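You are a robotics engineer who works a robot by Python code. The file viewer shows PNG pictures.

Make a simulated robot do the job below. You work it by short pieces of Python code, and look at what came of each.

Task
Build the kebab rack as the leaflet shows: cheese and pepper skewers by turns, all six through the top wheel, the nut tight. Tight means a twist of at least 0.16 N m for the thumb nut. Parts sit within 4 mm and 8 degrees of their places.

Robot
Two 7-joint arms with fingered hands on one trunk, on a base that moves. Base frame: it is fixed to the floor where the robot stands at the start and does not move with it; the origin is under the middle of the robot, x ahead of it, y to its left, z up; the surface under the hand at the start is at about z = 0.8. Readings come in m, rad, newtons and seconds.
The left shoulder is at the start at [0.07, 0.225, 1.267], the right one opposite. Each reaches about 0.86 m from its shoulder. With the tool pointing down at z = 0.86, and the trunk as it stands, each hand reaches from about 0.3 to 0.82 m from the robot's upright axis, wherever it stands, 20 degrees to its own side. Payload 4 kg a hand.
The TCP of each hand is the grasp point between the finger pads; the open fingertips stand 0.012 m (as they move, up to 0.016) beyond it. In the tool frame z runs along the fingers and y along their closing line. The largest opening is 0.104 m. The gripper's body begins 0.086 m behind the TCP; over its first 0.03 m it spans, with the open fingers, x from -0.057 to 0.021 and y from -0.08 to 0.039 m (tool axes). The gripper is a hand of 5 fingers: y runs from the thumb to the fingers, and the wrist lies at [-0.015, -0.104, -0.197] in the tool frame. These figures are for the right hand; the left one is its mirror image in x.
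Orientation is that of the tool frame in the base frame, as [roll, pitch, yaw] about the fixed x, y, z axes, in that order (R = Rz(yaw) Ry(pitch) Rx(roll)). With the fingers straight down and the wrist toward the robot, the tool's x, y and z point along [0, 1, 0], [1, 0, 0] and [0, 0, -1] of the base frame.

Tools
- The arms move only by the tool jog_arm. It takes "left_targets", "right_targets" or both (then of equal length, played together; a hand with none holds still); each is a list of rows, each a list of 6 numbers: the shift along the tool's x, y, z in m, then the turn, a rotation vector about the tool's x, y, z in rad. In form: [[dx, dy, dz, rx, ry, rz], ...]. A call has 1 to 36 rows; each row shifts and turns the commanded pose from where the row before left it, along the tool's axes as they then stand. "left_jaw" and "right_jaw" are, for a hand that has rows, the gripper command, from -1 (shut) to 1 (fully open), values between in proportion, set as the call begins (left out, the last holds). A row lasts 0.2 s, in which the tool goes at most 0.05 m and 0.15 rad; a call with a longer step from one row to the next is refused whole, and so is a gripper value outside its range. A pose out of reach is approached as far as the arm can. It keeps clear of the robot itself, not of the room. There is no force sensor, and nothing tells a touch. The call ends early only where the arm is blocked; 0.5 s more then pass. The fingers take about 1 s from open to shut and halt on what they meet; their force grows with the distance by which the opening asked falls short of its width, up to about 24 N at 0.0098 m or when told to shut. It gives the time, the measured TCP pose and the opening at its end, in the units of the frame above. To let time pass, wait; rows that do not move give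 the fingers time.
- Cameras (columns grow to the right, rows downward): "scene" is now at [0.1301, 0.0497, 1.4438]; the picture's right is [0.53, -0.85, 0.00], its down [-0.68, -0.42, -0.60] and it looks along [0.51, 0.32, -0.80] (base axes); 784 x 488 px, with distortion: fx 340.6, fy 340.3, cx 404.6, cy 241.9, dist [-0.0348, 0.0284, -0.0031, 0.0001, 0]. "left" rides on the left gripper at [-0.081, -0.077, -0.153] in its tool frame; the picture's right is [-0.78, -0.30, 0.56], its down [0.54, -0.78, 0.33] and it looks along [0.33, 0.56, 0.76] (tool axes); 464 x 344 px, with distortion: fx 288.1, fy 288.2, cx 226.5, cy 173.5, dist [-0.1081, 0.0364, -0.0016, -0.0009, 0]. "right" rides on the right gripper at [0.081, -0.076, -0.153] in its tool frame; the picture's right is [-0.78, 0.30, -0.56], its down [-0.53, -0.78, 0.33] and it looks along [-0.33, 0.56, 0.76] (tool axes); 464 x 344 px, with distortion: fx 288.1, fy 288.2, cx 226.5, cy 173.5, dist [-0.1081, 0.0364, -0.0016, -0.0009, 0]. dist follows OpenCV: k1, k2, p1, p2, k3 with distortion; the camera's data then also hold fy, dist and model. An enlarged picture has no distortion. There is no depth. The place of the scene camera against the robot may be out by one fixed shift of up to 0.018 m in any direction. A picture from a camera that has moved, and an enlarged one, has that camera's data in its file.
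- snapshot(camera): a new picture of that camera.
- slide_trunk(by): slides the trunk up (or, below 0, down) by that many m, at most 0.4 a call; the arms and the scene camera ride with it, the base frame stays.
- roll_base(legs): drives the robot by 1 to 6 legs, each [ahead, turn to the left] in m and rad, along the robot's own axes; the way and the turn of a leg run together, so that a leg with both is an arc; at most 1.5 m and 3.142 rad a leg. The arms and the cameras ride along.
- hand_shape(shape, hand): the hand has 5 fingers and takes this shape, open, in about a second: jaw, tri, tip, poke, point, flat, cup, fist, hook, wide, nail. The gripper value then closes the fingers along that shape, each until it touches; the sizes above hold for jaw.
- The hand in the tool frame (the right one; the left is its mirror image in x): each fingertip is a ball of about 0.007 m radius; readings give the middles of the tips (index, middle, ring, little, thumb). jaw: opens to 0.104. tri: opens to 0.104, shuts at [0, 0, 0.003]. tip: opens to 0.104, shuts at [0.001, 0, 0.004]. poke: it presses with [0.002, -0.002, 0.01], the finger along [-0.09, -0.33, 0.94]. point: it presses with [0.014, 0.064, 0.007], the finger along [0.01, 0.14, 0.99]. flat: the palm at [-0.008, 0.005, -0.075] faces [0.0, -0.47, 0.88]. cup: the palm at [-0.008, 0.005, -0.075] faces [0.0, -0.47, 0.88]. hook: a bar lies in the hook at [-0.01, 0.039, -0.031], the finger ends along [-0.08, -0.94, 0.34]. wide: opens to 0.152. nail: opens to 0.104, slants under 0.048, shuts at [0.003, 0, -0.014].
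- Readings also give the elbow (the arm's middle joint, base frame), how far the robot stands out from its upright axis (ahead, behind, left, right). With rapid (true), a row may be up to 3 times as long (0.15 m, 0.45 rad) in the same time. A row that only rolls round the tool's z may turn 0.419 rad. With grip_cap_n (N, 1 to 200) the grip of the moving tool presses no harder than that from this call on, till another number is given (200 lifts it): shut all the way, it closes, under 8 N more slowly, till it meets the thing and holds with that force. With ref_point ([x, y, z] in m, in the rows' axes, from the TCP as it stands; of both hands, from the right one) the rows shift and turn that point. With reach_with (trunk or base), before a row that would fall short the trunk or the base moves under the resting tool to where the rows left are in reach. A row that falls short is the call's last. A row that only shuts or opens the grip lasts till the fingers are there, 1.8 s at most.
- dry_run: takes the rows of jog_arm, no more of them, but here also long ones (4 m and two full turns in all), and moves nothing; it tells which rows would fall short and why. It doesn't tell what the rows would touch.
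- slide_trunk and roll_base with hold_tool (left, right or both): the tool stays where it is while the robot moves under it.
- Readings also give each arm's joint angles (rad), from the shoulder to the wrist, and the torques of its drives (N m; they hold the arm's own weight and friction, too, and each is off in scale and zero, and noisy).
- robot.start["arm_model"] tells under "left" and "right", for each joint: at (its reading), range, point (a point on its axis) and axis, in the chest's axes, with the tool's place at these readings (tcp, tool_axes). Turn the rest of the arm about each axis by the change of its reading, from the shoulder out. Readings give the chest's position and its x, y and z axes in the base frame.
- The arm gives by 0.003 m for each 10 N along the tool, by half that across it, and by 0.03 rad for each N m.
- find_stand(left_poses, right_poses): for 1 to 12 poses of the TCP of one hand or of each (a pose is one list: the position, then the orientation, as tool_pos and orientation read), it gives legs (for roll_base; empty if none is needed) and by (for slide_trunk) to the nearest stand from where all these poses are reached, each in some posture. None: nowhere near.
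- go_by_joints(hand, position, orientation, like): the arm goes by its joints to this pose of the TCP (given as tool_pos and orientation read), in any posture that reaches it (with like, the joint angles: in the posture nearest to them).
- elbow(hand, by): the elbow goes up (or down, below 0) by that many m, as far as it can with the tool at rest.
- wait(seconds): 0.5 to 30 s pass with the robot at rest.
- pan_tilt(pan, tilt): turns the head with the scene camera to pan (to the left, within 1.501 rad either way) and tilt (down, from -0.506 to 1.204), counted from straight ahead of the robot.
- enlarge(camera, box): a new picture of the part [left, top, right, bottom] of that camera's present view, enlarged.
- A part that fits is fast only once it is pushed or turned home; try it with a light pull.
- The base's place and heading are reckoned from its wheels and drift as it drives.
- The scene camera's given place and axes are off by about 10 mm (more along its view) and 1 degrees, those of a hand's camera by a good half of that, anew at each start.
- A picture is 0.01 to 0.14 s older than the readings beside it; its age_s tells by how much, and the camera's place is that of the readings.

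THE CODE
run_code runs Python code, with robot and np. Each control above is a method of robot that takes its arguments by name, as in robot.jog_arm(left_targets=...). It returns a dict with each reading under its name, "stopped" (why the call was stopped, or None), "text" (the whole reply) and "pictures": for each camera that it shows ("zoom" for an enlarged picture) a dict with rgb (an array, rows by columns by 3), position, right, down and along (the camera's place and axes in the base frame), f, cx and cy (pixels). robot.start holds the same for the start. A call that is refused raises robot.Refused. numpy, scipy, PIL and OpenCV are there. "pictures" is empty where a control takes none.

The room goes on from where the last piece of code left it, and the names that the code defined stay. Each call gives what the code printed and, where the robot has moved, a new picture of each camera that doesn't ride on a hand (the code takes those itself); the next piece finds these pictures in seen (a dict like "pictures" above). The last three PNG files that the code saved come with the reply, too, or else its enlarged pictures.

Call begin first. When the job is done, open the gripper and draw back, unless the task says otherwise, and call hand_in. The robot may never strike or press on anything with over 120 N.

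Request:
begin()

```text
The code runs in /workdir/runs/start0.
time_s: 0.0
left_tool_pos: [0.3192, 0.4318, 1.0404]
left_orientation: [-3.14, -0.001, 1.569]
left_width: 0.1035
left_shape: jaw
left_fingertips: [[-0.0061, 0.0585, 0.0027], [0.0106, 0.0591, 0.0045], [0.0286, 0.06, -0.0004], [0.0431, 0.0573, -0.0195], [0.0009, -0.0586, 0.0021]]
left_joint angles: [-0.578, 0.75, 0.967, 2.416, 1.136, -1.529, 0.11]
left_joint torques: [0.69, 8.26, 4.82, 2.49, -0.08, 0.71, 0.08]
left_elbow: [-0.0475, 0.4612, 1.0667]
right_tool_pos: [0.6029, 0.0009, 1.0676]
right_orientation: [-3.141, -0.001, 1.572]
right_width: 0.1036
right_shape: jaw
right_fingertips: [[0.0059, 0.058, 0.003], [-0.0111, 0.0587, 0.0042], [-0.0278, 0.0585, 0.0004], [-0.0428, 0.0569, -0.0185], [-0.0006, -0.0585, 0.0012]]
right_joint angles: [1.271, 0.25, -1.18, 1.587, -2.475, 1.62, -2.019]
right_joint torques: [17.66, -1.94, 5.66, 1.22, -0.73, -0.38, -0.11]
right_elbow: [0.3836, -0.2884, 1.1787]
trunk travel left (down, up): [-0.762, 0.178]
robot x, y, heading: [-0.0008, 0.0006, -0.004]
stands out: [0.68, 0.27, 0.538, 0.36]
chest position: [-0.0004, -0.0002, 1.2676]
chest axes: [[1.0, 0.0, -0.0001], [0.0, 1.0, -0.0002], [0.0001, 0.0002, 1.0]]
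head pan, tilt: [0.555, 0.927]
at 0 s; pictures: scene
```

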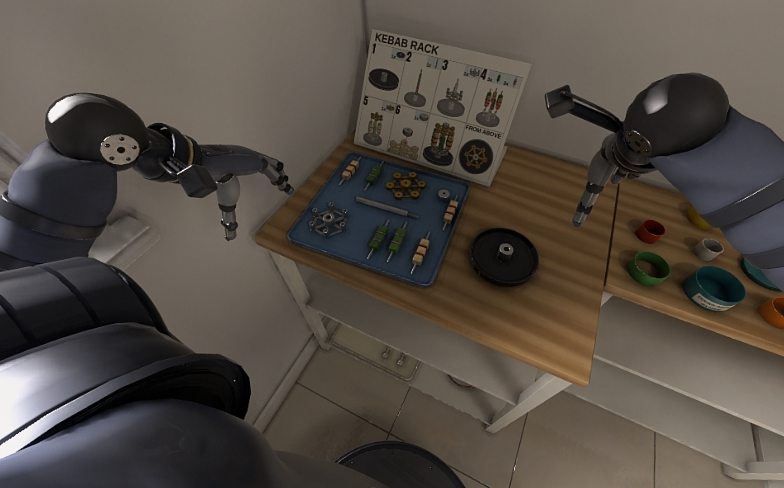

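```python
from PIL import Image
import json
def save(p,name):
    Image.fromarray(np.asarray(p['rgb']).astype(np.uint8)).save(name)
r=robot.enlarge(camera='scene',box=[350,20,540,190]); z=r['pictures']['zoom']; save(z,'leaf.png'); print({k:v for k,v in z.items() if k!='rgb'}, z['rgb'].shape)
r=robot.enlarge(camera='scene',box=[280,140,480,300]); z=r['pictures']['zoom']; save(z,'tray.png')
r=robot.enlarge(camera='scene',box=[455,215,555,295]); z=r['pictures']['zoom']; save(z,'base.png')
print(robot.start.keys())
print(robot.start['arm_model'])
```

```text
{'position': array([0.1301, 0.0497, 1.4438]), 'right': array([ 5.270e-01, -8.499e-01,  1.000e-04]), 'down': array([-0.6794, -0.4213, -0.6008]), 'along': array([ 0.5107,  0.3166, -0.7994]), 'f': 972.3, 'cx': 275.8, 'cy': 636.4, 'age_s': 0.026} (488, 784, 3)
dict_keys(['stopped', 'text', 'time_s', 'left_tool_pos', 'left_orientation', 'left_width', 'left_shape', 'left_fingertips', 'left_joint angles', 'left_joint torques', 'left_elbow', 'right_tool_pos', 'right_orientation', 'right_width', 'right_shape', 'right_fingertips', 'right_joint angles', 'right_joint torques', 'right_elbow', 'trunk travel left (down, up)', 'robot x, y, heading', 'stands out', 'chest position', 'chest axes', 'head pan, tilt', 'pictures', 'arm_model'])
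{'left': {'at': [-0.5777, 0.74997, 0.96709, 2.41536, 1.13586, -1.52943, 0.10978], 'range': [[-1.15192, 2.96706], [-0.40143, 2.56563], [-2.56563, 2.56563], [0.03491, 2.51327], [-2.86234, 2.86234], [-2.00713, 2.00713], [-3.00197, 3.00197]], 'point': [[0.0698, 0.1548, 0.0001], [0.0698, 0.2248, 0.0001], [0.0303, 0.2923, -0.0606], [-0.0464, 0.4618, -0.1989], [0.0412, 0.469, -0.1487], [0.2136, 0.4459, -0.0296], [0.2467, 0.4458, -0.0735]], 'axis': [[0.0, -1.0, -0.0002], [0.8378, 0.0001, -0.546], [0.3995, -0.6817, 0.6129], [0.4785, -0.4152, -0.7737], [-0.8179, 0.1097, -0.5647], [-0.0881, -0.994, -0.0656], [-0.6019, 0.0007, 0.7985]], 'slides': [False, False, False, False, False, False, False], 'tcp': [0.318, 0.4307, -0.2268], 'tool_axes': [[0.0006, 1.0, -0.0004], [1.0, -0.0006, 0.0001], [0.0001, -0.0004, -1.0]]}, 'right': {'at': [1.27008, 0.25045, -1.18072, 1.58633, -2.47575, 1.61949, -2.02004], 'range': [[-1.15192, 2.96706], [-0.40143, 2.56563], [-2.56563, 2.56563], [0.03491, 2.51327], [-2.86234, 2.86234], [-2.00713, 2.00713], [-3.00197, 3.00197]], 'point': [[0.0698, -0.1552, 0.0001], [0.0698, -0.2252, 0.0], [0.1614, -0.2497, -0.0284], [0.3818, -0.289, -0.0887], [0.4319, -0.2045, -0.0646], [0.4987, -0.0148, -0.0014], [0.5318, -0.0148, -0.0453]], 'axis': [[0.0, -1.0, -0.0002], [-0.2961, 0.0002, -0.9552], [0.9254, -0.2478, -0.2869], [0.1838, -0.3686, 0.9112], [0.3171, 0.8997, 0.3], [-0.7193, 0.4343, -0.5422], [0.6019, 0.0001, -0.7985]], 'slides': [False, False, False, False, False, False, False], 'tcp': [0.6032, 0.0002, -0.1986], 'tool_axes': [[0.0, 1.0, 0.0001], [1.0, 0.0, 0.0002], [0.0002, 0.0001, -1.0]]}}
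at 0 s; pictures: leaf.png, tray.png, base.png
```

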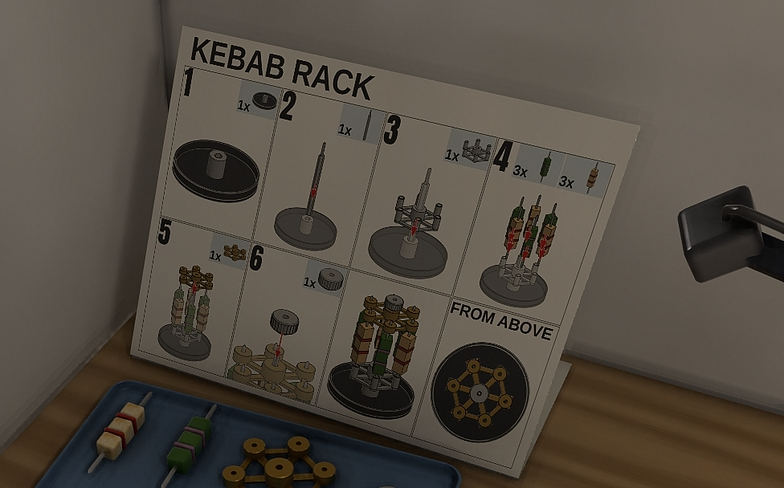

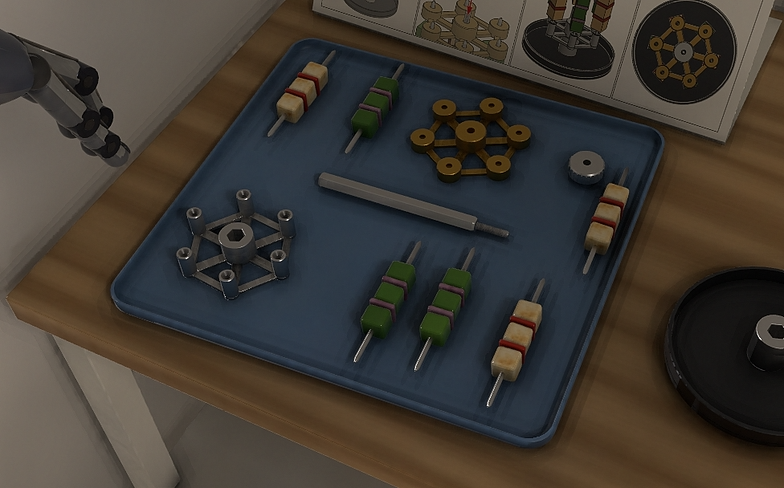

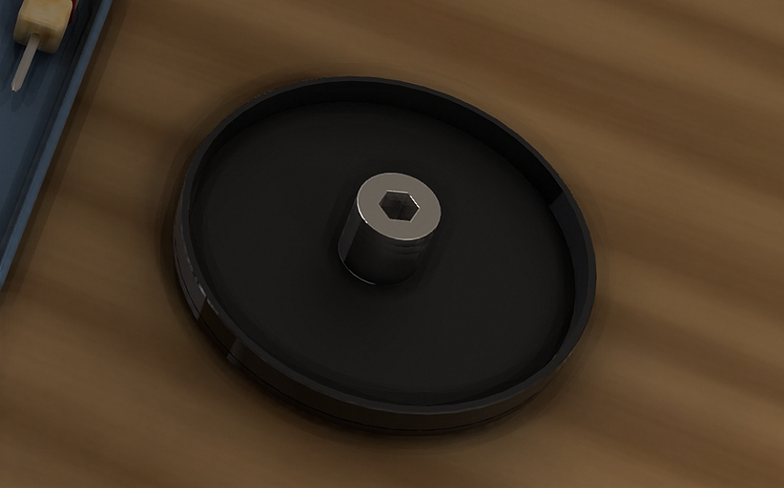

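```python
def zoom(cam,box,name,gain=1.0):
    z=robot.enlarge(camera=cam,box=box)['pictures']['zoom']
    a=np.asarray(z['rgb']).astype(float)
    if gain!=1.0: a=255*(a/255)**(1/gain)
    Image.fromarray(np.clip(a,0,255).astype(np.uint8)).save(name)
    return z
zoom('scene',[360,40,460,115],'a.png',1.5)
zoom('scene',[430,55,530,130],'b.png',1.5)
zoom('scene',[385,105,505,185],'c.png',1.5)
import time
```

```text
at 0 s; pictures: a.png, b.png, c.png
```

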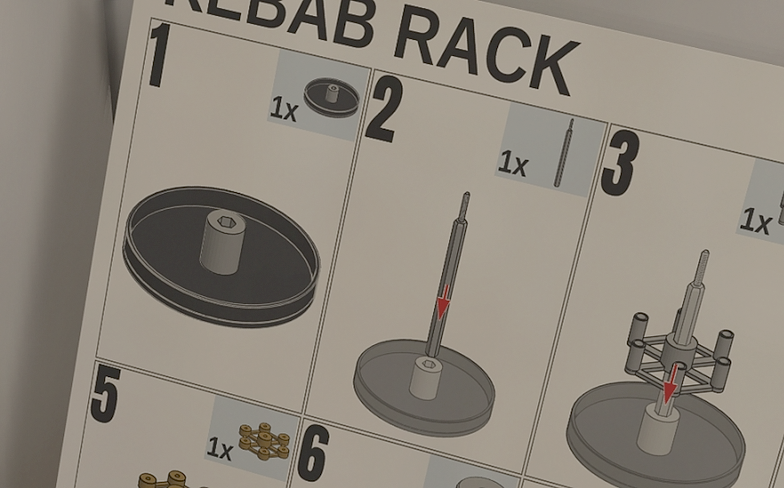

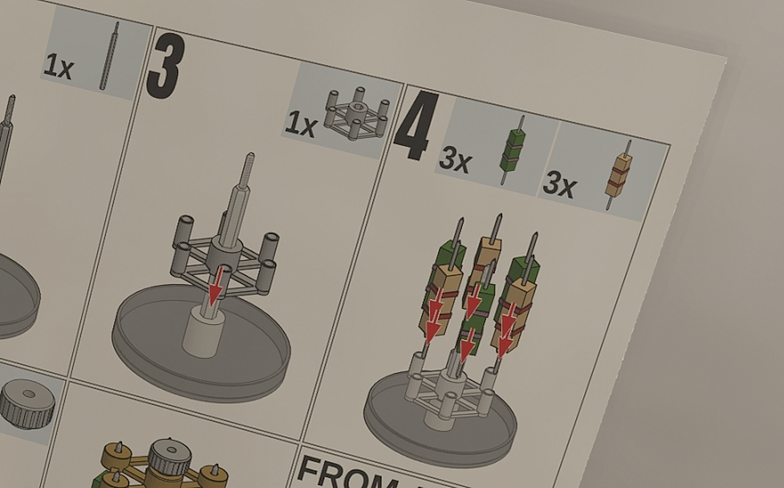

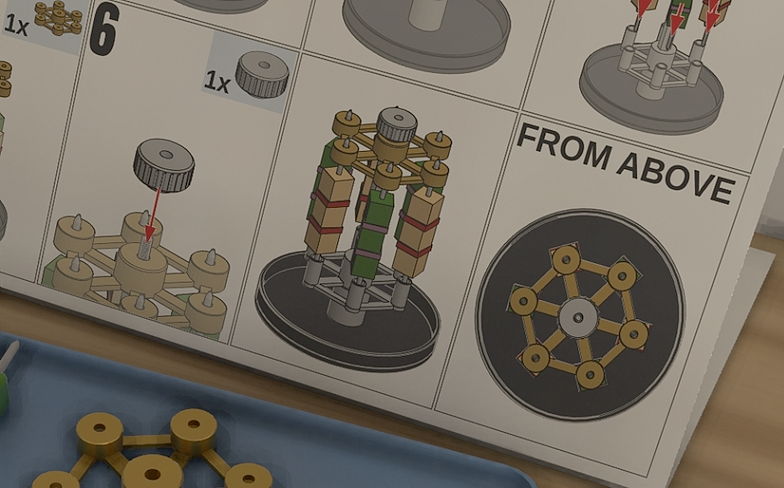

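```python
zoom('scene',[345,100,425,165],'a.png',1.5)
zoom('scene',[295,190,375,245],'b.png',1.4)
zoom('scene',[380,160,470,225],'c.png',1.4)
```

```text
at 0 s; pictures: a.png, b.png, c.png
```

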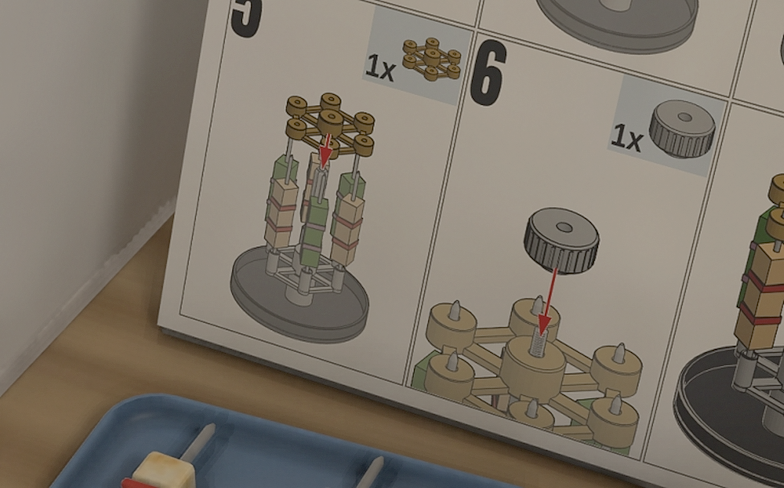

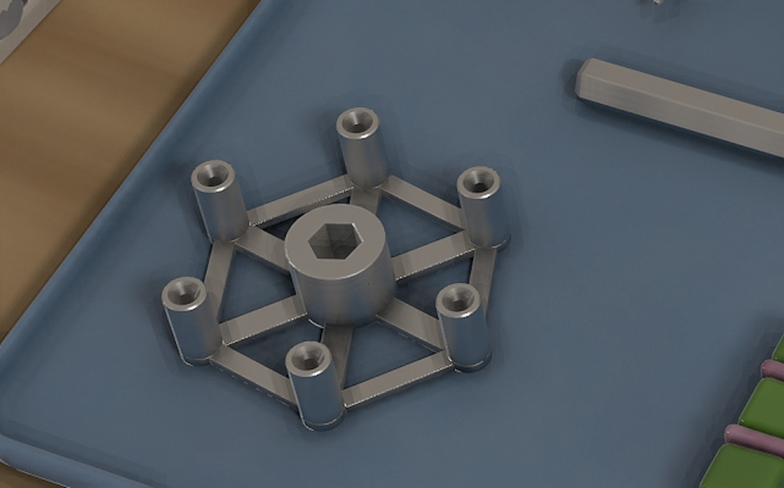

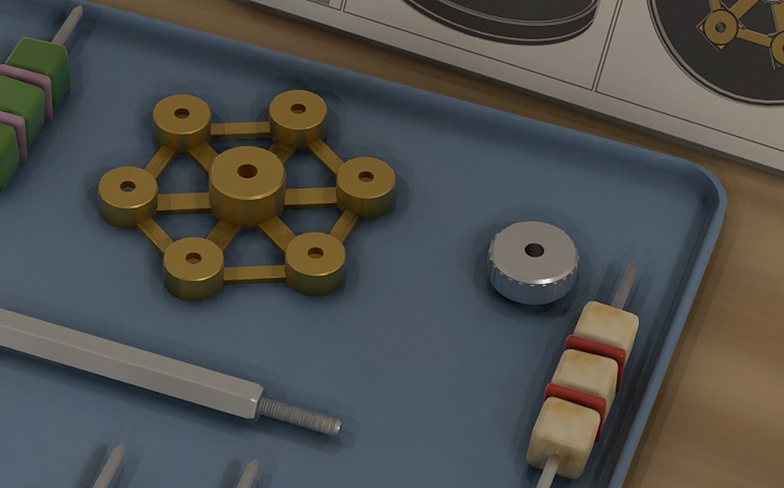

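```python
zoom('scene',[355,205,445,280],'a.png',1.4)
for c in ['left','right']:
    p=robot.snapshot(camera=c)['pictures'][c]; save(p,c+'.png'); print({k:v for k,v in p.items() if k!='rgb'})
```

```text
{'position': array([0.2405, 0.3503, 1.194 ]), 'right': array([-0.2972, -0.7768, -0.5552]), 'down': array([-0.7769,  0.5348, -0.3323]), 'along': array([ 0.555 ,  0.3326, -0.7624]), 'f': 288.1, 'cx': 226.5, 'cy': 173.5, 'fy': 288.2, 'dist': array([-0.1081,  0.0364, -0.0016, -0.0009,  0.    ]), 'model': 'radial', 'age_s': 0.053}
{'position': array([0.527 , 0.0822, 1.2208]), 'right': array([ 0.2968, -0.7771,  0.555 ]), 'down': array([-0.7773, -0.5343, -0.3322]), 'along': array([ 0.5547, -0.3328, -0.7626]), 'f': 288.1, 'cx': 226.5, 'cy': 173.5, 'fy': 288.2, 'dist': array([-0.1081,  0.0364, -0.0016, -0.0009,  0.    ]), 'model': 'radial', 'age_s': 0.039}
at 0 s; pictures: a.png, left.png, right.png
```

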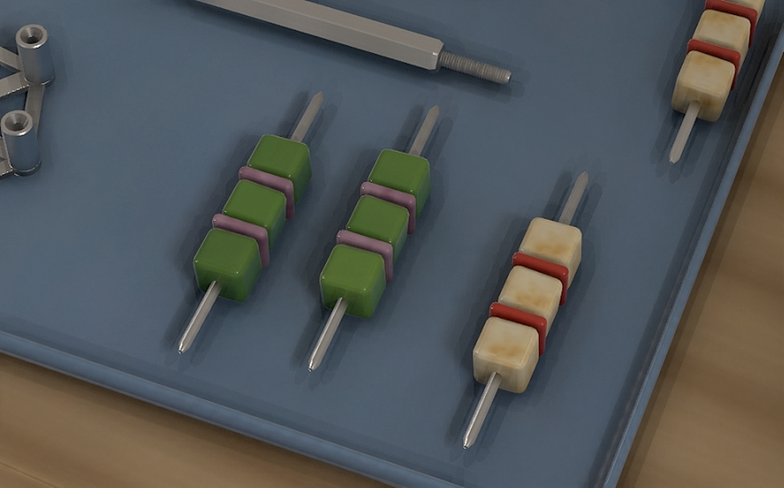

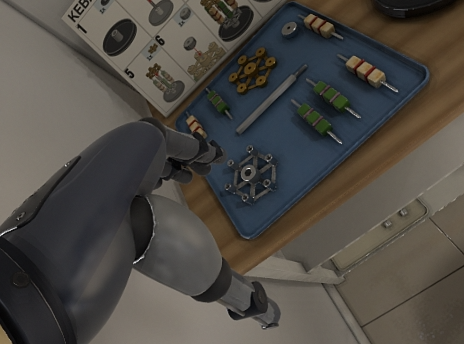

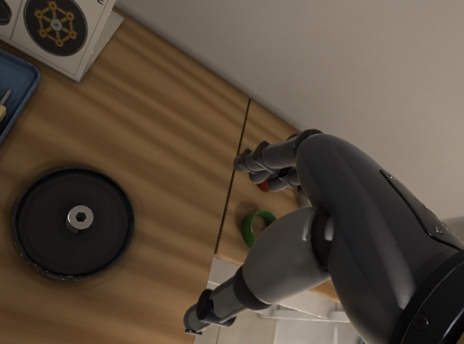

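```python
lib = r'''
import numpy as np, cv2, pickle, time
from PIL import Image, ImageDraw
from scipy.spatial.transform import Rotation as Rot
from scipy.optimize import least_squares
np.set_printoptions(precision=4,suppress=True,linewidth=160)
def camR(p): 
    M=np.array([p['right'],p['down'],p['along']],float).T
    U,_,V=np.linalg.svd(M); return U@V
def Kd(p):
    K=np.array([[p['f'],0,p['cx']],[0,p.get('fy',p['f']),p['cy']],[0,0,1.]])
    d=np.array(p.get('dist',np.zeros(5)),float)
    return K,d
def normpt(p,uv):
    K,d=Kd(p)
    return cv2.undistortPoints(np.array(uv,float).reshape(-1,1,2),K,d).reshape(-1,2)
def ray0(p,uv):
    n=normpt(p,uv)[0]; v=camR(p)@np.array([n[0],n[1],1]); return np.array(p['position'],float),v/np.linalg.norm(v)
def onz0(p,uv,z):
    o,v=ray0(p,uv); return o+v*(z-o[2])/v[2]
def tri_rays(rs):
    A=np.zeros((3,3));b=np.zeros(3)
    for o,v in rs:
        P=np.eye(3)-np.outer(v,v);A+=P;b+=P@o
    X=np.linalg.solve(A,b)
    return X,np.array([np.linalg.norm(np.cross(X-o,v)) for o,v in rs])
def eul(o): return Rot.from_euler('xyz',o).as_matrix()
def toeul(R): return Rot.from_matrix(R).as_euler('xyz')
def rv(v): return Rot.from_rotvec(np.array(v,float)).as_matrix()
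def Rz(d): return rv([0,0,np.radians(d)])
def Ry(d): return rv([0,np.radians(d),0])
def Rx(d): return rv([np.radians(d),0,0])
def unit(v):
    v=np.array(v,float); return v/np.linalg.norm(v)
RD=np.array([[0,1,0],[1,0,0],[0,0,-1.]]).T
'''
open('lib0.py','w').write(lib); exec(lib)
S=robot.start['pictures']['scene']
pts={'table near-left':(255,236),'table near-right':(587,385),'table far-right':(620,176),'table far-left':(355,135),'leaf bl':(354,143),'leaf br':(490,184),'tray nl':(289,238),'tray nr':(432,288),'tray fr':(468,181),'tray fl':(351,152),'base':(504,257),'wheel':(328,221),'top':(406,186),'nut':(444,195),'shaft a':(357,199),'shaft b':(418,218),'sk1a':(412,274),'sk1b':(430,232)}
for k,v in pts.items(): print(k,onz0(S,v,0.8))
L=robot.snapshot(camera='left')['pictures']['left'];R_=robot.snapshot(camera='right')['pictures']['right']
print(tri_rays([ray0(S,(507,248)),ray0(R_,(80,216))]))
print(tri_rays([ray0(S,(444,193)),ray0(L,(289,28))]))
print(tri_rays([ray0(S,(328,218)),ray0(L,(248,173))]))
print(robot.start['text'])
```

```text
table near-left [0.3661 0.6199 0.8   ]
table near-right [ 0.4386 -0.1481  0.8   ]
table far-right [ 1.0527 -0.0859  0.8   ]
table far-left [0.8127 0.6539 0.8   ]
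leaf bl [0.7791 0.6325 0.8   ]
leaf br [0.8307 0.2111 0.8   ]
tray nl [0.4052 0.5457 0.8   ]
tray nr [0.4669 0.1892 0.8   ]
tray fr [0.8098 0.2671 0.8   ]
tray fl [0.7402 0.6143 0.8   ]
base [0.6245 0.0878 0.8   ]
wheel [0.4962 0.5004 0.8   ]
top [0.7037 0.4009 0.8   ]
nut [0.7277 0.2979 0.8   ]
shaft a [0.595  0.4843 0.8   ]
shaft b [0.6224 0.3156 0.8   ]
sk1a [0.4745 0.2439 0.8   ]
sk1b [0.5992 0.2682 0.8   ]
(array([0.6246, 0.0844, 0.835 ]), array([0.0049, 0.0049]))
(array([0.7064, 0.2895, 0.8252]), array([0.0033, 0.0033]))
(array([0.47  , 0.4673, 0.8534]), array([0.0025, 0.0025]))
time_s: 0.0
left_tool_pos: [0.3192, 0.4318, 1.0404]
left_orientation: [-3.14, -0.001, 1.569]
left_width: 0.1035
left_shape: jaw
left_fingertips: [[-0.0061, 0.0585, 0.0027], [0.0106, 0.0591, 0.0045], [0.0286, 0.06, -0.0004], [0.0431, 0.0573, -0.0195], [0.0009, -0.0586, 0.0021]]
left_joint angles: [-0.578, 0.75, 0.967, 2.416, 1.136, -1.529, 0.11]
left_joint torques: [0.69, 8.26, 4.82, 2.49, -0.08, 0.71, 0.08]
left_elbow: [-0.0475, 0.4612, 1.0667]
right_tool_pos: [0.6029, 0.0009, 1.0676]
right_orientation: [-3.141, -0.001, 1.572]
right_width: 0.1036
right_shape: jaw
right_fingertips: [[0.0059, 0.058, 0.003], [-0.0111, 0.0587, 0.0042], [-0.0278, 0.0585, 0.0004], [-0.0428, 0.0569, -0.0185], [-0.0006, -0.0585, 0.0012]]
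right_joint angles: [1.271, 0.25, -1.18, 1.587, -2.475, 1.62, -2.019]
right_joint torques: [17.66, -1.94, 5.66, 1.22, -0.73, -0.38, -0.11]
right_elbow: [0.3836, -0.2884, 1.1787]
trunk travel left (down, up): [-0.762, 0.178]
robot x, y, heading: [-0.0008, 0.0006, -0.004]
stands out: [0.68, 0.27, 0.538, 0.36]
chest position: [-0.0004, -0.0002, 1.2676]
chest axes: [[1.0, 0.0, -0.0001], [0.0, 1.0, -0.0002], [0.0001, 0.0002, 1.0]]
head pan, tilt: [0.555, 0.927]
at 0 s; pictures: none, as the robot has not moved
```

```python
lib1 = r'''
AM=robot.start['arm_model']
def fk(hand,q,full=False):
    m=AM[hand]; R=np.eye(3); t=np.zeros(3); P=[];A=[]
    for i in range(7):
        p=np.array(m['point'][i]);a=unit(m['axis'][i])
        P.append(R@p+t);A.append(R@a)
        Ri=rv(a*(q[i]-m['at'][i]))
        t=t+R@(p-Ri@p); R=R@Ri
    T=np.array(m['tool_axes'],float).T
    U,_,V=np.linalg.svd(T);T=U@V
    pos=R@np.array(m['tcp'])+t
    if full: return pos,R@T,np.array(P),np.array(A)
    return pos,R@T
def chest(): 
    return np.array(ST['chest position'],float),np.array(ST['chest axes'],float).T
def ik(hand,pos,R,q0,cp=None,cR=None,w=0.02):
    if cp is None: cp,cR=chest()
    if cR is None: cR=np.eye(3)
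    p=cR.T@(np.array(pos)-cp);Rc=cR.T@R
    rg=np.array(AM[hand]['range']);lo=rg[:,0]+0.05;hi=rg[:,1]-0.05
    q0=np.clip(q0,lo+1e-3,hi-1e-3)
    def f(q):
        a,b=fk(hand,q); return np.r_[(a-p)*10,Rot.from_matrix(b.T@Rc).as_rotvec(),w*(q-q0)]
    s=least_squares(f,q0,bounds=(lo,hi),max_nfev=60)
    q1=s.x
    def f2(q):
        a,b=fk(hand,q); return np.r_[(a-p)*10,Rot.from_matrix(b.T@Rc).as_rotvec(),0.002*(q-q1)]
    s=least_squares(f2,q1,bounds=(lo,hi),max_nfev=30)
    e=f2(s.x); _,_,P,_=fk(hand,s.x,True)
    return s.x,np.linalg.norm(e[:3])/10,np.linalg.norm(e[3:6]),(cR@P.T).T+cp
def upd(r):
    global ST
    if 'left_tool_pos' in r:
        ST={k:v for k,v in r.items() if k!='pictures'}
    if r.get('stopped'): print('STOPPED:',r['stopped'])
    return r
def rpose(hand): return np.array(ST[hand+'_tool_pos'],float),eul(ST[hand+'_orientation'])
def Q(hand): return np.array(ST[hand+'_joint angles'],float)
def rows_between(p0,R0,p1,R1,step=0.03,astep=0.12,piv=None):
    w=Rot.from_matrix(R0.T@R1).as_rotvec()
    n=int(max(1,np.ceil(np.linalg.norm(p1-p0)/step),np.ceil(np.linalg.norm(w)/astep)))
    piv=np.zeros(3) if piv is None else np.array(piv,float)
    a0=p0+R0@piv;a1=p1+R1@piv
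    n=int(max(n,np.ceil(np.linalg.norm(a1-a0)/step)))
    rows=[];p=p0;R=R0
    for i in range(1,n+1):
        s=i/n;Rn=R0@rv(w*s);pn=a0+(a1-a0)*s-Rn@piv
        rows.append([float(x) for x in np.r_[R.T@(pn-p),w/n]]);p=pn;R=Rn
    return rows
'''
open('lib1.py','w').write(lib1); exec(lib1)
upd(robot.start)
for uv in [(320,345),(290,385),(262,422)]: print('floor/wall',onz0(S,uv,0.0))
t=time.time(); r=robot.enlarge(camera='right',box=[40,180,120,240]); print(time.time()-t, r.keys()); z=r['pictures']['zoom']; print(z['rgb'].shape,{k:v for k,v in z.items() if k!='rgb'}); save(z,'a.png')
t=time.time(); r=robot.snapshot(camera='right'); print(time.time()-t, r.keys(), r['text'])
zoom('scene',[180,200,400,470],'b.png',1.3)
for h in ['left','right']:
    print(fk(h,Q(h))[0]+chest()[0],rpose(h)[0])
print(robot.dry_run(right_targets=[[0.1,0,0,0,0,0]]))
```

```text
floor/wall [0.3818 0.6378 0.    ]
floor/wall [0.1877 0.6327 0.    ]
floor/wall [0.0292 0.6293 0.    ]
0.5162093639373779 dict_keys(['stopped', 'text', '5.32 times; it has an f, cx and cy of its own', 'pictures'])
(348, 464, 3) {'position': array([0.527 , 0.0822, 1.2208]), 'right': array([ 0.2968, -0.7771,  0.555 ]), 'down': array([-0.7773, -0.5343, -0.3322]), 'along': array([ 0.5547, -0.3328, -0.7626]), 'f': 1531.7, 'cx': 1038.1, 'cy': -29.6, 'age_s': 0.039}
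0.5346391201019287 dict_keys(['stopped', 'text', 'taken', 'pictures']) taken
[0.3176 0.4303 1.0408] [0.3192 0.4318 1.0404]
[0.6027 0.0004 1.0698] [0.6029 0.0009 1.0676]
{'stopped': None, 'text': 'every row is in reach\nright fingertips at the last pose, as now bent (base frame): [[0.661, 0.106, 1.066], [0.662, 0.089, 1.065], [0.662, 0.072, 1.069], [0.66, 0.057, 1.088], [0.544, 0.1, 1.067]]', 'every row is in reach': '', 'right fingertips at the last pose, as now bent (base frame)': [[0.661, 0.106, 1.066], [0.662, 0.089, 1.065], [0.662, 0.072, 1.069], [0.66, 0.057, 1.088], [0.544, 0.1, 1.067]], 'pictures': {}}
at 0 s; pictures: scene, a.png, b.png
```

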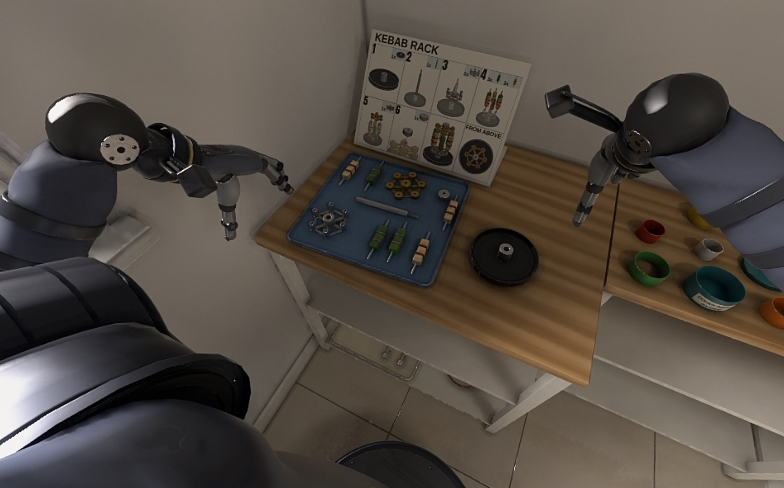

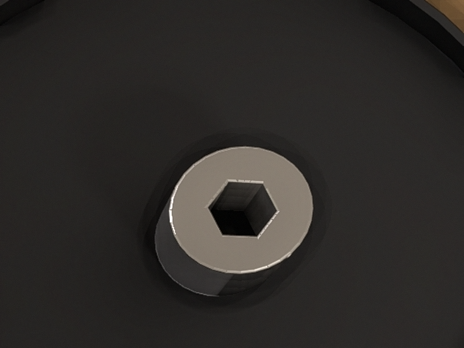

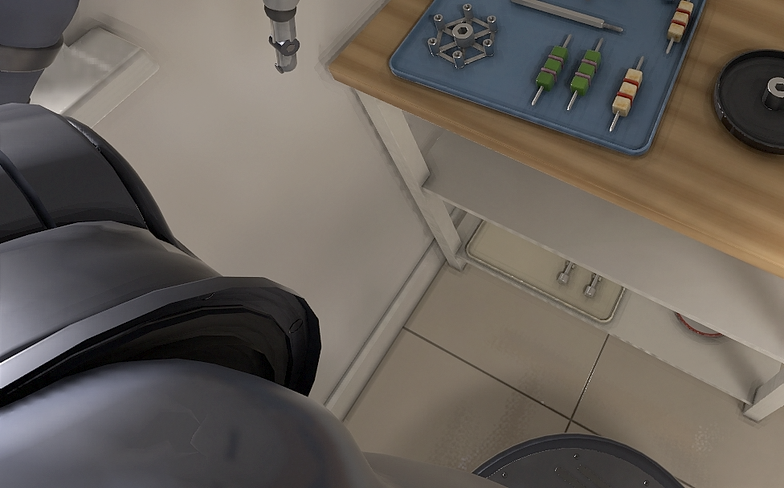

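```python
r=upd(robot.pan_tilt(pan=1.45,tilt=0.6)); S2=r['pictures']['scene']; save(S2,'a.png'); print({k:v for k,v in S2.items() if k!='rgb'})
r=upd(robot.pan_tilt(pan=0.40,tilt=0.85)); S3=r['pictures']['scene']; print(r['text']); print({k:v for k,v in S3.items() if k!='rgb'})
for c in ['left','right']:
    p=robot.snapshot(camera=c)['pictures'][c]; print({k:v for k,v in p.items() if k in('position','right','down','along')})
```

```text
Traceback (most recent call last):
  File "code7", line 1, in <module>
    r=upd(robot.pan_tilt(pan=1.45,tilt=0.6)); S2=r['pictures']['scene']; save(S2,'a.png'); print({k:v for k,v in S2.items() if k!='rgb'})
                                                 ~~~~~~~~~~~~~^^^^^^^^^
KeyError: 'scene'
at 2 s; pictures: scene
```

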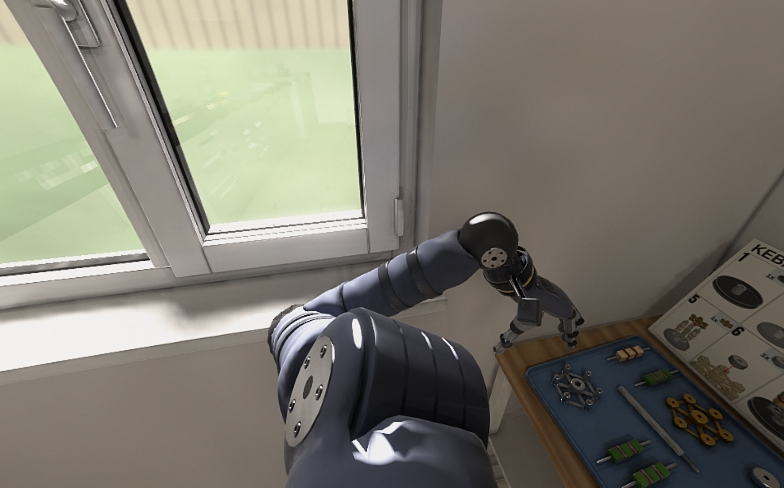

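```python
S2=seen['scene']; print({k:v for k,v in S2.items() if k!='rgb'})
print('sill corner',tri_rays([ray0(S,(150,226)),ray0(S2,(445,296))]))
for zz in (0.85,0.9,0.95):
  print(zz,[onz0(S2,uv,zz) for uv in [(440,296),(270,332),(0,372),(0,312)]], onz0(S,(150,226),zz))
r=upd(robot.pan_tilt(pan=0.40,tilt=0.85)); print(r['text'])
for c in ['left','right','scene']:
    p=robot.snapshot(camera=c)['pictures'][c]; print({k:v for k,v in p.items() if k in('position','right','down','along')})
```

```text
{'position': array([0.0642, 0.1151, 1.4784]), 'right': array([ 0.9927, -0.1205, -0.0001]), 'down': array([-0.0681, -0.5604, -0.8254]), 'along': array([ 0.0994,  0.8194, -0.5645]), 'f': 340.6, 'cx': 404.6, 'cy': 241.9, 'fy': 340.3, 'dist': array([-0.0348,  0.0284, -0.0031,  0.0001,  0.    ]), 'model': 'radial', 'age_s': 0.024}
sill corner (array([0.2111, 0.6171, 0.993 ]), array([0.0032, 0.0032]))
0.85 [array([0.2375, 0.7628, 0.85  ]), array([-0.1874,  0.6891,  0.85  ]), array([-0.7164,  0.6478,  0.85  ]), array([-0.8619,  0.8352,  0.85  ])] [0.2404 0.8016 0.85  ]
0.9 [array([0.2237, 0.7113, 0.9   ]), array([-0.1673,  0.6434,  0.9   ]), array([-0.6542,  0.6054,  0.9   ]), array([-0.7882,  0.7779,  0.9   ])] [0.2311 0.7383 0.9   ]
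0.95 [array([0.2099, 0.6597, 0.95  ]), array([-0.1473,  0.5977,  0.95  ]), array([-0.5921,  0.563 ,  0.95  ]), array([-0.7145,  0.7206,  0.95  ])] [0.2218 0.675  0.95  ]
time_s: 3.3
left_tool_pos: [0.3192, 0.4318, 1.0404]
left_orientation: [-3.14, -0.001, 1.569]
left_width: 0.1035
left_shape: jaw
left_fingertips: [[-0.0061, 0.0585, 0.0027], [0.0106, 0.0591, 0.0045], [0.0286, 0.06, -0.0004], [0.0431, 0.0573, -0.0195], [0.0009, -0.0586, 0.0021]]
left_joint angles: [-0.578, 0.75, 0.967, 2.416, 1.136, -1.529, 0.11]
left_joint torques: [0.81, 8.49, 5.0, 2.55, -0.1, 0.75, 0.11]
left_elbow: [-0.0475, 0.4612, 1.0667]
right_tool_pos: [0.6029, 0.0009, 1.0676]
right_orientation: [-3.141, -0.001, 1.572]
right_width: 0.1036
right_shape: jaw
right_fingertips: [[0.0059, 0.058, 0.003], [-0.0111, 0.0587, 0.0042], [-0.0278, 0.0585, 0.0004], [-0.0428, 0.0569, -0.0185], [-0.0006, -0.0585, 0.0012]]
right_joint angles: [1.271, 0.25, -1.18, 1.587, -2.475, 1.62, -2.019]
right_joint torques: [17.9, -1.67, 5.69, 1.13, -0.75, -0.4, -0.05]
right_elbow: [0.3836, -0.2884, 1.1787]
trunk travel left (down, up): [-0.762, 0.178]
robot x, y, heading: [-0.0008, 0.0006, -0.004]
stands out: [0.68, 0.27, 0.538, 0.36]
chest position: [-0.0004, -0.0002, 1.2676]
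chest axes: [[1.0, 0.0, -0.0001], [0.0, 1.0, -0.0002], [0.0001, 0.0002, 1.0]]
head pan, tilt: [0.398, 0.852]
{'position': array([0.2405, 0.3503, 1.194 ]), 'right': array([-0.2971, -0.7768, -0.5552]), 'down': array([-0.7769,  0.5347, -0.3324]), 'along': array([ 0.555 ,  0.3327, -0.7624])}
{'position': array([0.5269, 0.0822, 1.2208]), 'right': array([ 0.2968, -0.777 ,  0.5551]), 'down': array([-0.7772, -0.5343, -0.3322]), 'along': array([ 0.5547, -0.3328, -0.7626])}
{'position': array([0.1423, 0.039 , 1.4511]), 'right': array([ 0.3882, -0.9216,  0.0001]), 'down': array([-0.6934, -0.2922, -0.6586]), 'along': array([ 0.607 ,  0.2556, -0.7525])}
at 3 s; pictures: scene
```

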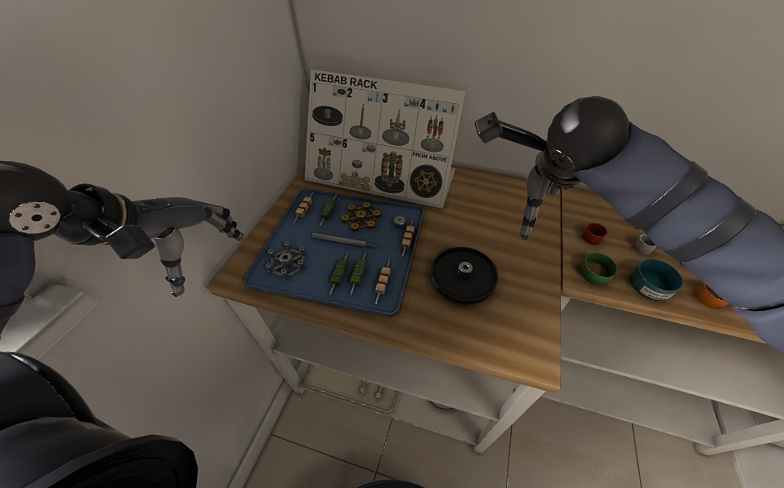

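```python
lib2 = r'''
def snap(cam):
    return robot.snapshot(camera=cam)['pictures'][cam]
MOUNT=globals().get('MOUNT',{})   # nominal camera in tool frame (R,t)
MLOG=globals().get('MLOG',{'left':[],'right':[]})
def logmount(h,p):
    tp,tR=rpose(h); MLOG[h].append((tR.T@camR(p),tR.T@(np.array(p['position'])-tp)))
    MOUNT[h]=(Rot.from_matrix(np.array([m[0] for m in MLOG[h]])).mean().as_matrix(),np.mean([m[1] for m in MLOG[h]],0))
def toolof(h,p):
    Rm,tm=MOUNT[h];R=camR(p)@Rm.T
    return np.array(p['position'])-R@tm,R
def pose(h): return toolof(h,snap(h))
CMD=globals().get('CMD',{})
def sync(h):
    CMD[h]=pose(h); return CMD[h]
def apply_rows(p,R,rows):
    for r in rows:
        p=p+R@np.array(r[:3]);R=R@rv(r[3:])
    return p,R
def send(h,rows,jaw=None,cap=None):
    r=None
    for i in range(0,len(rows),36):
        kw={h+'_targets':rows[i:i+36]}
        if jaw is not None: kw[h+'_jaw']=float(jaw)
        if cap is not None: kw['grip_cap_n']=float(cap)
        r=upd(robot.jog_arm(**kw))
        CMD[h]=apply_rows(*CMD[h],rows[i:i+36])
        if r.get('stopped'):
            sync(h); print(r['text'][:400]); raise RuntimeError('stopped: %s'%r['stopped'])
    return r
def plan(h,wps,step=0.03,astep=0.12,piv=None,start=None):
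    p,R=CMD[h] if start is None else start;rows=[]
    for (p1,R1) in wps:
        p1=p if p1 is None else np.array(p1,float); R1=R if R1 is None else R1
        rows+=rows_between(p,R,p1,R1,step,astep,piv);p,R=p1,R1
    return rows
def dry(h,wps,piv=None):
    rows=plan(h,wps,0.08,0.3,piv)
    if len(rows)>36: rows=plan(h,wps,0.3,0.8,piv)
    return robot.dry_run(**{h+'_targets':rows})['text']
def path(h,wps,step=0.03,astep=0.12,jaw=None,cap=None,piv=None,check=True):
    if check:
        t=dry(h,wps,piv)
        if not t.startswith('every row is in reach'): raise RuntimeError('dry run: '+t)
    return send(h,plan(h,wps,step,astep,piv),jaw,cap)
def move(h,p=None,R=None,**kw): return path(h,[(p,R)],**kw)
def err(h,pr=None):
    p,R=pose(h) if pr is None else pr
    return (p-CMD[h][0])*1000,np.degrees(Rot.from_matrix(R@CMD[h][1].T).as_rotvec())
def info(h):
    p,R=pose(h);e=err(h,(p,R))
    print(h,'pos',p,'err mm',e[0].round(2),'deg',e[1].round(2),'w',ST[h+'_width'],'elbow',ST[h+'_elbow'],'q',Q(h).round(2),'chest',ST['chest position'],'out',ST['stands out'])
'''
open('lib2.py','w').write(lib2); exec(lib2)
for h in ['left','right']:
    logmount(h,snap(h)); sync(h); print(MOUNT[h])
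q,e1,e2,P=ik('left',[0.45,0.30,1.05],RD,Q('left')); print(q,e1,e2,P)
r=move('left',[0.45,0.30,1.05],RD); print(r['text'][:300]); logmount('left',snap('left')); info('left')
```

```text
(array([[-0.7779,  0.533 ,  0.3329],
       [-0.2948, -0.7774,  0.5557],
       [ 0.5549,  0.3341,  0.7619]]), array([-0.0815, -0.0788, -0.1536]))
(array([[-0.7768, -0.5337, -0.3343],
       [ 0.2956, -0.7777,  0.5548],
       [-0.556 ,  0.3322,  0.7619]]), array([ 0.0815, -0.076 , -0.1531]))
[ 0.2859  0.64    0.0549  2.3252  0.6454 -1.855   0.4035] 5.041773539472372e-10 1.5015652313717778e-08 [[0.0694 0.1546 1.2677]
 [0.0694 0.2246 1.2677]
 [0.0919 0.2837 1.1915]
 [0.163  0.4226 1.0201]
 [0.2326 0.3945 1.088 ]
 [0.3456 0.3151 1.2472]
 [0.3787 0.315  1.2033]]
time_s: 5.2
left_tool_pos: [0.4486, 0.2986, 1.0488]
left_orientation: [-3.138, 0.0, 1.57]
left_width: 0.1037
left_shape: jaw
left_fingertips: [[-0.0061, 0.0585, 0.0027], [0.0106, 0.0591, 0.0045], [0.0286, 0.06, -0.0004], [0.0431, 0.0573, -0.0195], [0.0009, -0.0586, 0.0021]]
left_joint angles: [0.349
left pos [0.4497 0.299  1.0486] err mm [-0.28 -1.02 -1.4 ] deg [ 0.09  0.21 -0.05] w 0.1037 elbow [0.1403, 0.5176, 1.1296] q [ 0.35  1.09 -0.23  2.33  0.87 -1.53  0.76] chest [0.0001, -0.0006, 1.2677] out [0.68, 0.27, 0.597, 0.36]
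at 5 s; pictures: scene
```

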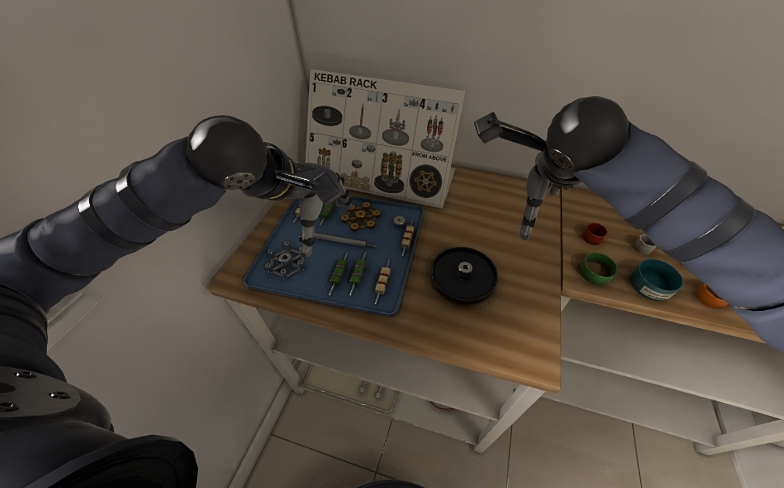

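```python
lib3 = r'''
CAL=globals().get('CAL',{c:np.zeros(6) for c in ['left','right','scene']})
SIZE={'left':(464,344),'right':(464,344),'scene':(784,488)}
def cpose(p,cal=None):
    c=CAL[p['cam']] if cal is None else cal[p['cam']]
    if '_R' not in p: p['_R']=camR(p)
    R=p['_R'];return np.array(p['position'],float)+R@c[:3],R@rv(c[3:6])
def proj(p,X,cal=None):
    o,R=cpose(p,cal);X=np.asarray(X,float);Y=(X.reshape(-1,3)-o)@R
    x=Y[:,0]/Y[:,2];y=Y[:,1]/Y[:,2]
    if 'dist' in p:
        k1,k2,p1,p2,k3=p['dist'];r2=x*x+y*y;s=1+k1*r2+k2*r2*r2+k3*r2**3
        x,y=x*s+2*p1*x*y+p2*(r2+2*x*x),y*s+p1*(r2+2*y*y)+2*p2*x*y
    uv=np.c_[p['f']*x+p['cx'],p.get('fy',p['f'])*y+p['cy']]
    uv[Y[:,2]<=0]=-1e5
    return uv[0] if X.ndim==1 else uv
def ray(p,uv):
    o,R=cpose(p);n=normpt(p,uv)[0];return o,unit(R@np.array([n[0],n[1],1]))
def onz(p,uv,z):
    o,v=ray(p,uv); return o+v*(z-o[2])/v[2]
def tri(*obs): return tri_rays([ray(p,uv) for p,uv in obs])
def snap(cam):
    p=dict(robot.snapshot(camera=cam)['pictures'][cam]);p['cam']=cam;return p
def zbox(cam,box):
    z=dict(robot.enlarge(camera=cam,box=[int(round(b)) for b in box])['pictures']['zoom']);z['cam']=cam;return z
def zat(p,X,half,minw=None):
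    cam=p['cam'];W,H=SIZE[cam];uv=proj(p,X);o,R=cpose(p);d=(np.array(X)-o)@R[:,2]
    if d<=0 or not(3<uv[0]<W-3 and 3<uv[1]<H-3): return None
    hh=max(half*p['f']/d,H/12);hh=min(hh,H/2-1);hw=hh*W/H
    u=np.clip(uv[0],hw,W-hw);v=np.clip(uv[1],hh,H-hh)
    return zbox(cam,[u-hw,v-hh,u+hw,v+hh])
def gam(a,g=1.3):
    return np.clip(255*(np.asarray(a,float)/255)**(1/g),0,255).astype(np.uint8)
def pic(p,g=1.3,s=1,curves=(),pts=(),grid=0):
    a=gam(p['rgb'] if isinstance(p,dict) else p,g).copy()
    if s!=1: a=cv2.resize(a,None,fx=s,fy=s,interpolation=cv2.INTER_CUBIC)
    cols=[(255,0,0),(0,255,0),(0,200,255),(255,255,0),(255,0,255)]
    for i,c in enumerate(curves):
        uv=(proj(p,np.array(c))+0.5)*s-0.5
        if np.abs(uv).max()<2e4: cv2.polylines(a,[np.round(uv*16).astype(np.int32)],False,cols[i%5] if len(curves)<6 else cols[0],1,cv2.LINE_AA,4)
    for i,X in enumerate(pts):
        uv=((proj(p,np.array(X)) if len(X)==3 else np.array(X))+0.5)*s-0.5
        if np.abs(uv).max()<2e4: cv2.drawMarker(a,(int(round(uv[0])),int(round(uv[1]))),cols[i%5],cv2.MARKER_CROSS,9,1)
    if grid:
        for u in range(0,int(a.shape[1]/s),grid):
            cv2.line(a,(int(u*s),0),(int(u*s),6),(255,255,0),1);cv2.putText(a,str(u),(int(u*s)+2,16),0,0.35,(255,255,0),1)
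        for v in range(0,int(a.shape[0]/s),grid):
            cv2.line(a,(0,int(v*s)),(6,int(v*s)),(255,255,0),1);cv2.putText(a,str(v),(8,int(v*s)+4),0,0.35,(255,255,0),1)
    return a
def sheet(ims,name,cols=3,s=1):
    ims=[pic(i) if isinstance(i,dict) else i for i in ims if i is not None]
    if s!=1: ims=[cv2.resize(i,None,fx=s,fy=s,interpolation=cv2.INTER_AREA if s<1 else cv2.INTER_CUBIC) for i in ims]
    cols=min(cols,len(ims))
    h=max(i.shape[0] for i in ims);w=max(i.shape[1] for i in ims);rows=-(-len(ims)//cols)
    A=np.zeros((h*rows,w*cols,3),np.uint8)
    for k,i in enumerate(ims): A[k//cols*h:k//cols*h+i.shape[0],k%cols*w:k%cols*w+i.shape[1]]=i
    Image.fromarray(A).save(name)
def circ(c,r,n=48,R=None,a0=0):
    t=np.linspace(0,2*np.pi,n+1)+a0;P=np.c_[r*np.cos(t),r*np.sin(t),0*t]
    return np.array(c)+(P if R is None else P@R.T)
def mosaic(cam,n=3):
    W,H=SIZE[cam];out=[]
    for j in range(n):
        for i in range(n): out.append(zbox(cam,[i*W/n,j*H/n,(i+1)*W/n,(j+1)*H/n]))
    return out
'''
open('lib3.py','w').write(lib3); exec(lib3)
F0={'pan':([0.6246,0.0844,0.835],0.035),'nut':([0.712,0.29,0.82],0.035),'top':([0.69,0.39,0.82],0.065),'wheel':([0.48,0.48,0.83],0.07),'lf1':([0.84,0.29,0.87],0.07),'lf2':([0.83,0.42,0.87],0.07),'lf3':([0.81,0.55,0.87],0.07),'lf4':([0.87,0.30,0.99],0.07),'lf5':([0.85,0.53,0.99],0.07)}
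VIEWS=[]
def capture(cam):
    p=snap(cam)
    if cam!='scene': logmount(cam,p)
    v={'full':p,'z':{}}
    for k,(X,h) in F0.items():
        z=zat(p,X,h)
        if z is not None: v['z'][k]=z
    VIEWS.append(v);return v
v=capture('right'); v2=capture('left')
cands=[([0.60,-0.02,1.0],Rz(35)@RD),([0.60,0.05,1.0],Rz(70)@RD),([0.66,0.10,1.02],Rz(100)@RD),([0.62,0.08,1.0],Rz(60)@RD@Rx(-25)),([0.60,0.05,1.0],Rz(60)@RD@Ry(25)),([0.60,0.05,1.0],Rz(60)@RD@Ry(-25)),([0.58,0.05,1.0],Rz(60)@RD@Rx(25))]
for c in cands: print(dry('right',[c])[:200].split('\n')[0])
sheet([v['full'],v2['full']]+list(v2['z'].values()),'a.png',4,0.75)
```

```text
every row is in reach
right hand would fall short: row 5 (row 5: joint 7 at its end (1 is at the shoulder); short by 0.017 m and 0.244 rad; another posture of the arm reaches the last pose; with reach_with the robot looks 
right hand would fall short: row 4, 5, 6 (row 4: joint 7 at its end (1 is at the shoulder); short by 0.019 m and 0.262 rad; no clear posture reaches the last pose from here; it does with the base 0.1 
every row is in reach
right hand would fall short: row 4 (row 4: joint 7 at its end (1 is at the shoulder); short by 0.02 m and 0.262 rad; another posture of the arm reaches the last pose; with reach_with the robot looks f
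every row is in reach
right hand would fall short: row 4 (row 4: joint 7 at its end (1 is at the shoulder); short by 0.011 m and 0.14 rad; another posture of the arm reaches the last pose; with reach_with the robot looks f
at 5 s; pictures: scene, a.png
```

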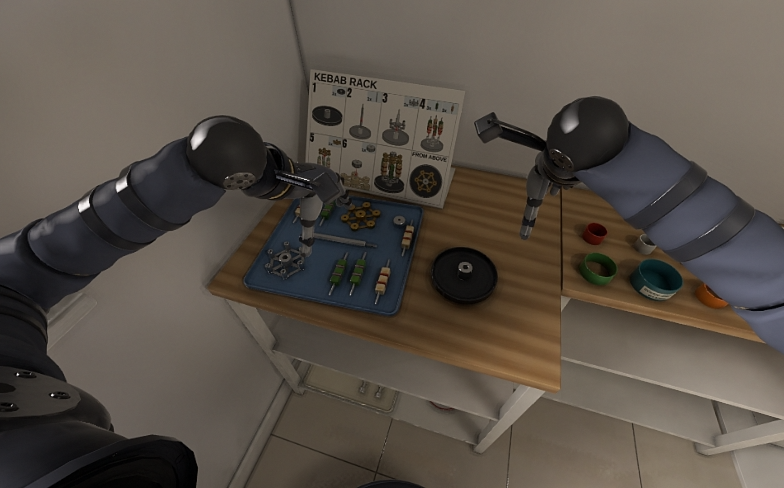

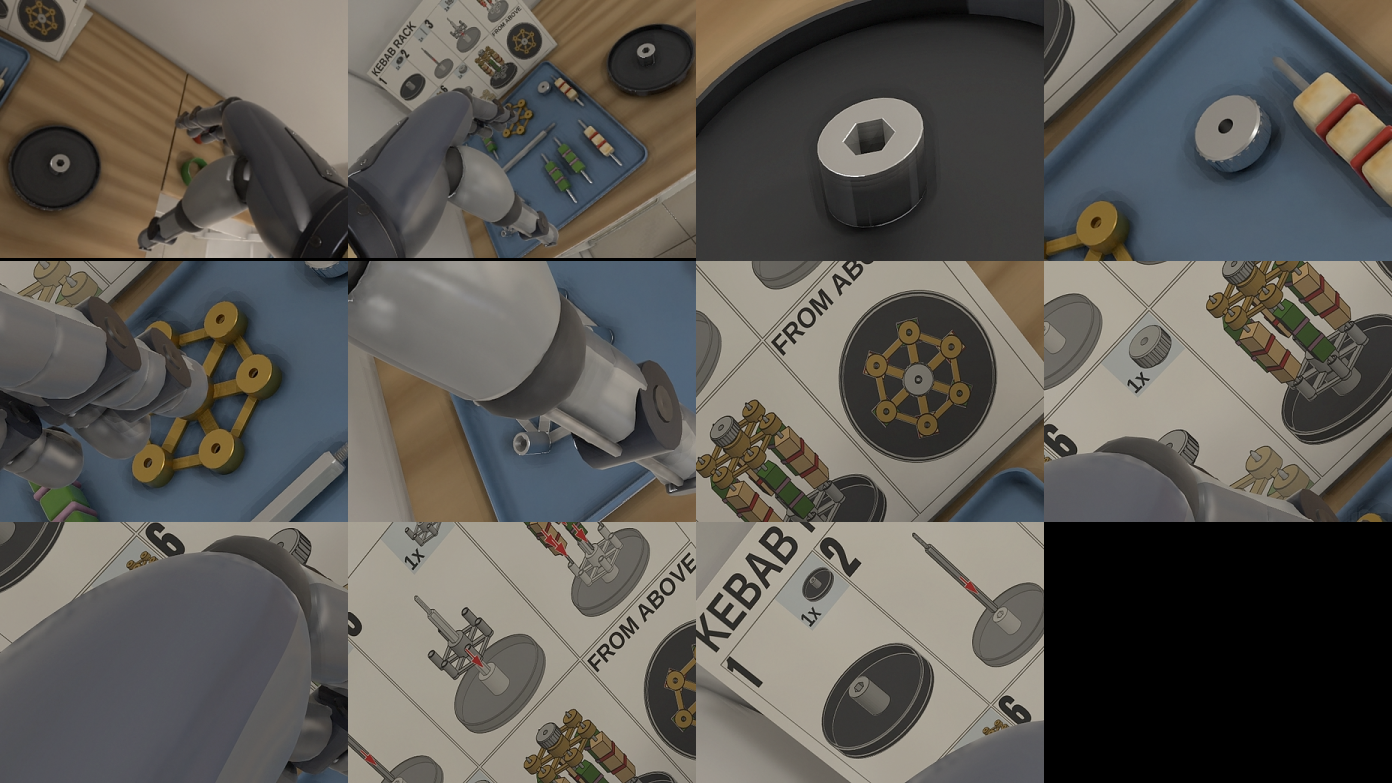

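```python
move('right',[0.52,-0.18,1.13],RD); info('right')
q0=Q('right').copy(); q0[4]+=np.pi; q0[5]*=-1; q0[6]+=np.pi
q,e1,e2,P=ik('right',[0.52,-0.18,1.13],RD,q0); print(q,e1,e2)
# look at the path of a straight joint move
for s in np.linspace(0,1,9):
    print(s,fk('right',Q('right')*(1-s)+q*s)[0]+chest()[0])
r=upd(robot.go_by_joints(hand='right',position=[0.52,-0.18,1.13],orientation=[float(x) for x in toeul(RD)],like=[float(x) for x in q])); print(r['text'][:200]); sync('right'); info('right')
```

```text
right pos [ 0.52   -0.1794  1.1293] err mm [-0.05  0.6  -0.75] deg [0.01 0.01 0.13] w 0.1041 elbow [0.2962, -0.4532, 1.2011] q [ 1.24  0.82 -0.96  2.11 -2.2   1.71 -2.1 ] chest [-0.0002, 0.0008, 1.268] out [0.597, 0.27, 0.597, 0.529]
[ 1.2372  0.8157 -0.9646  2.1055  0.9442 -1.7065  1.0428] 6.720923889108148e-13 2.248712965146364e-11
0.0 [ 0.5193 -0.1795  1.1298]
0.125 [ 0.4753 -0.0541  1.1639]
0.25 [0.4334 0.0189 1.2631]
0.375 [0.4426 0.0216 1.3773]
0.5 [ 0.5078 -0.0257  1.4407]
0.625 [ 0.5879 -0.0854  1.4183]
0.75 [ 0.6296 -0.1307  1.326 ]
0.875 [ 0.6042 -0.1576  1.2133]
1.0 [ 0.5201 -0.1799  1.1302]
time_s: 13.1
left_tool_pos: [0.4488, 0.2993, 1.0493]
left_orientation: [3.141, 0.0, 1.571]
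left_width: 0.1037
left_shape: jaw
left_fingertips: [[-0.0061, 0.0585, 0.0027], [0.0106, 0.0591, 0.0045], [0.
right pos [ 0.5196 -0.1798  1.1288] err mm [0. 0. 0.] deg [0. 0. 0.] w 0.1041 elbow [0.2982, -0.4529, 1.1978] q [ 1.23  0.81 -0.96  2.11  0.94 -1.71  1.04] chest [-0.0005, 0.0003, 1.2677] out [0.596, 0.27, 0.597, 0.529]
at 13 s; pictures: scene
```

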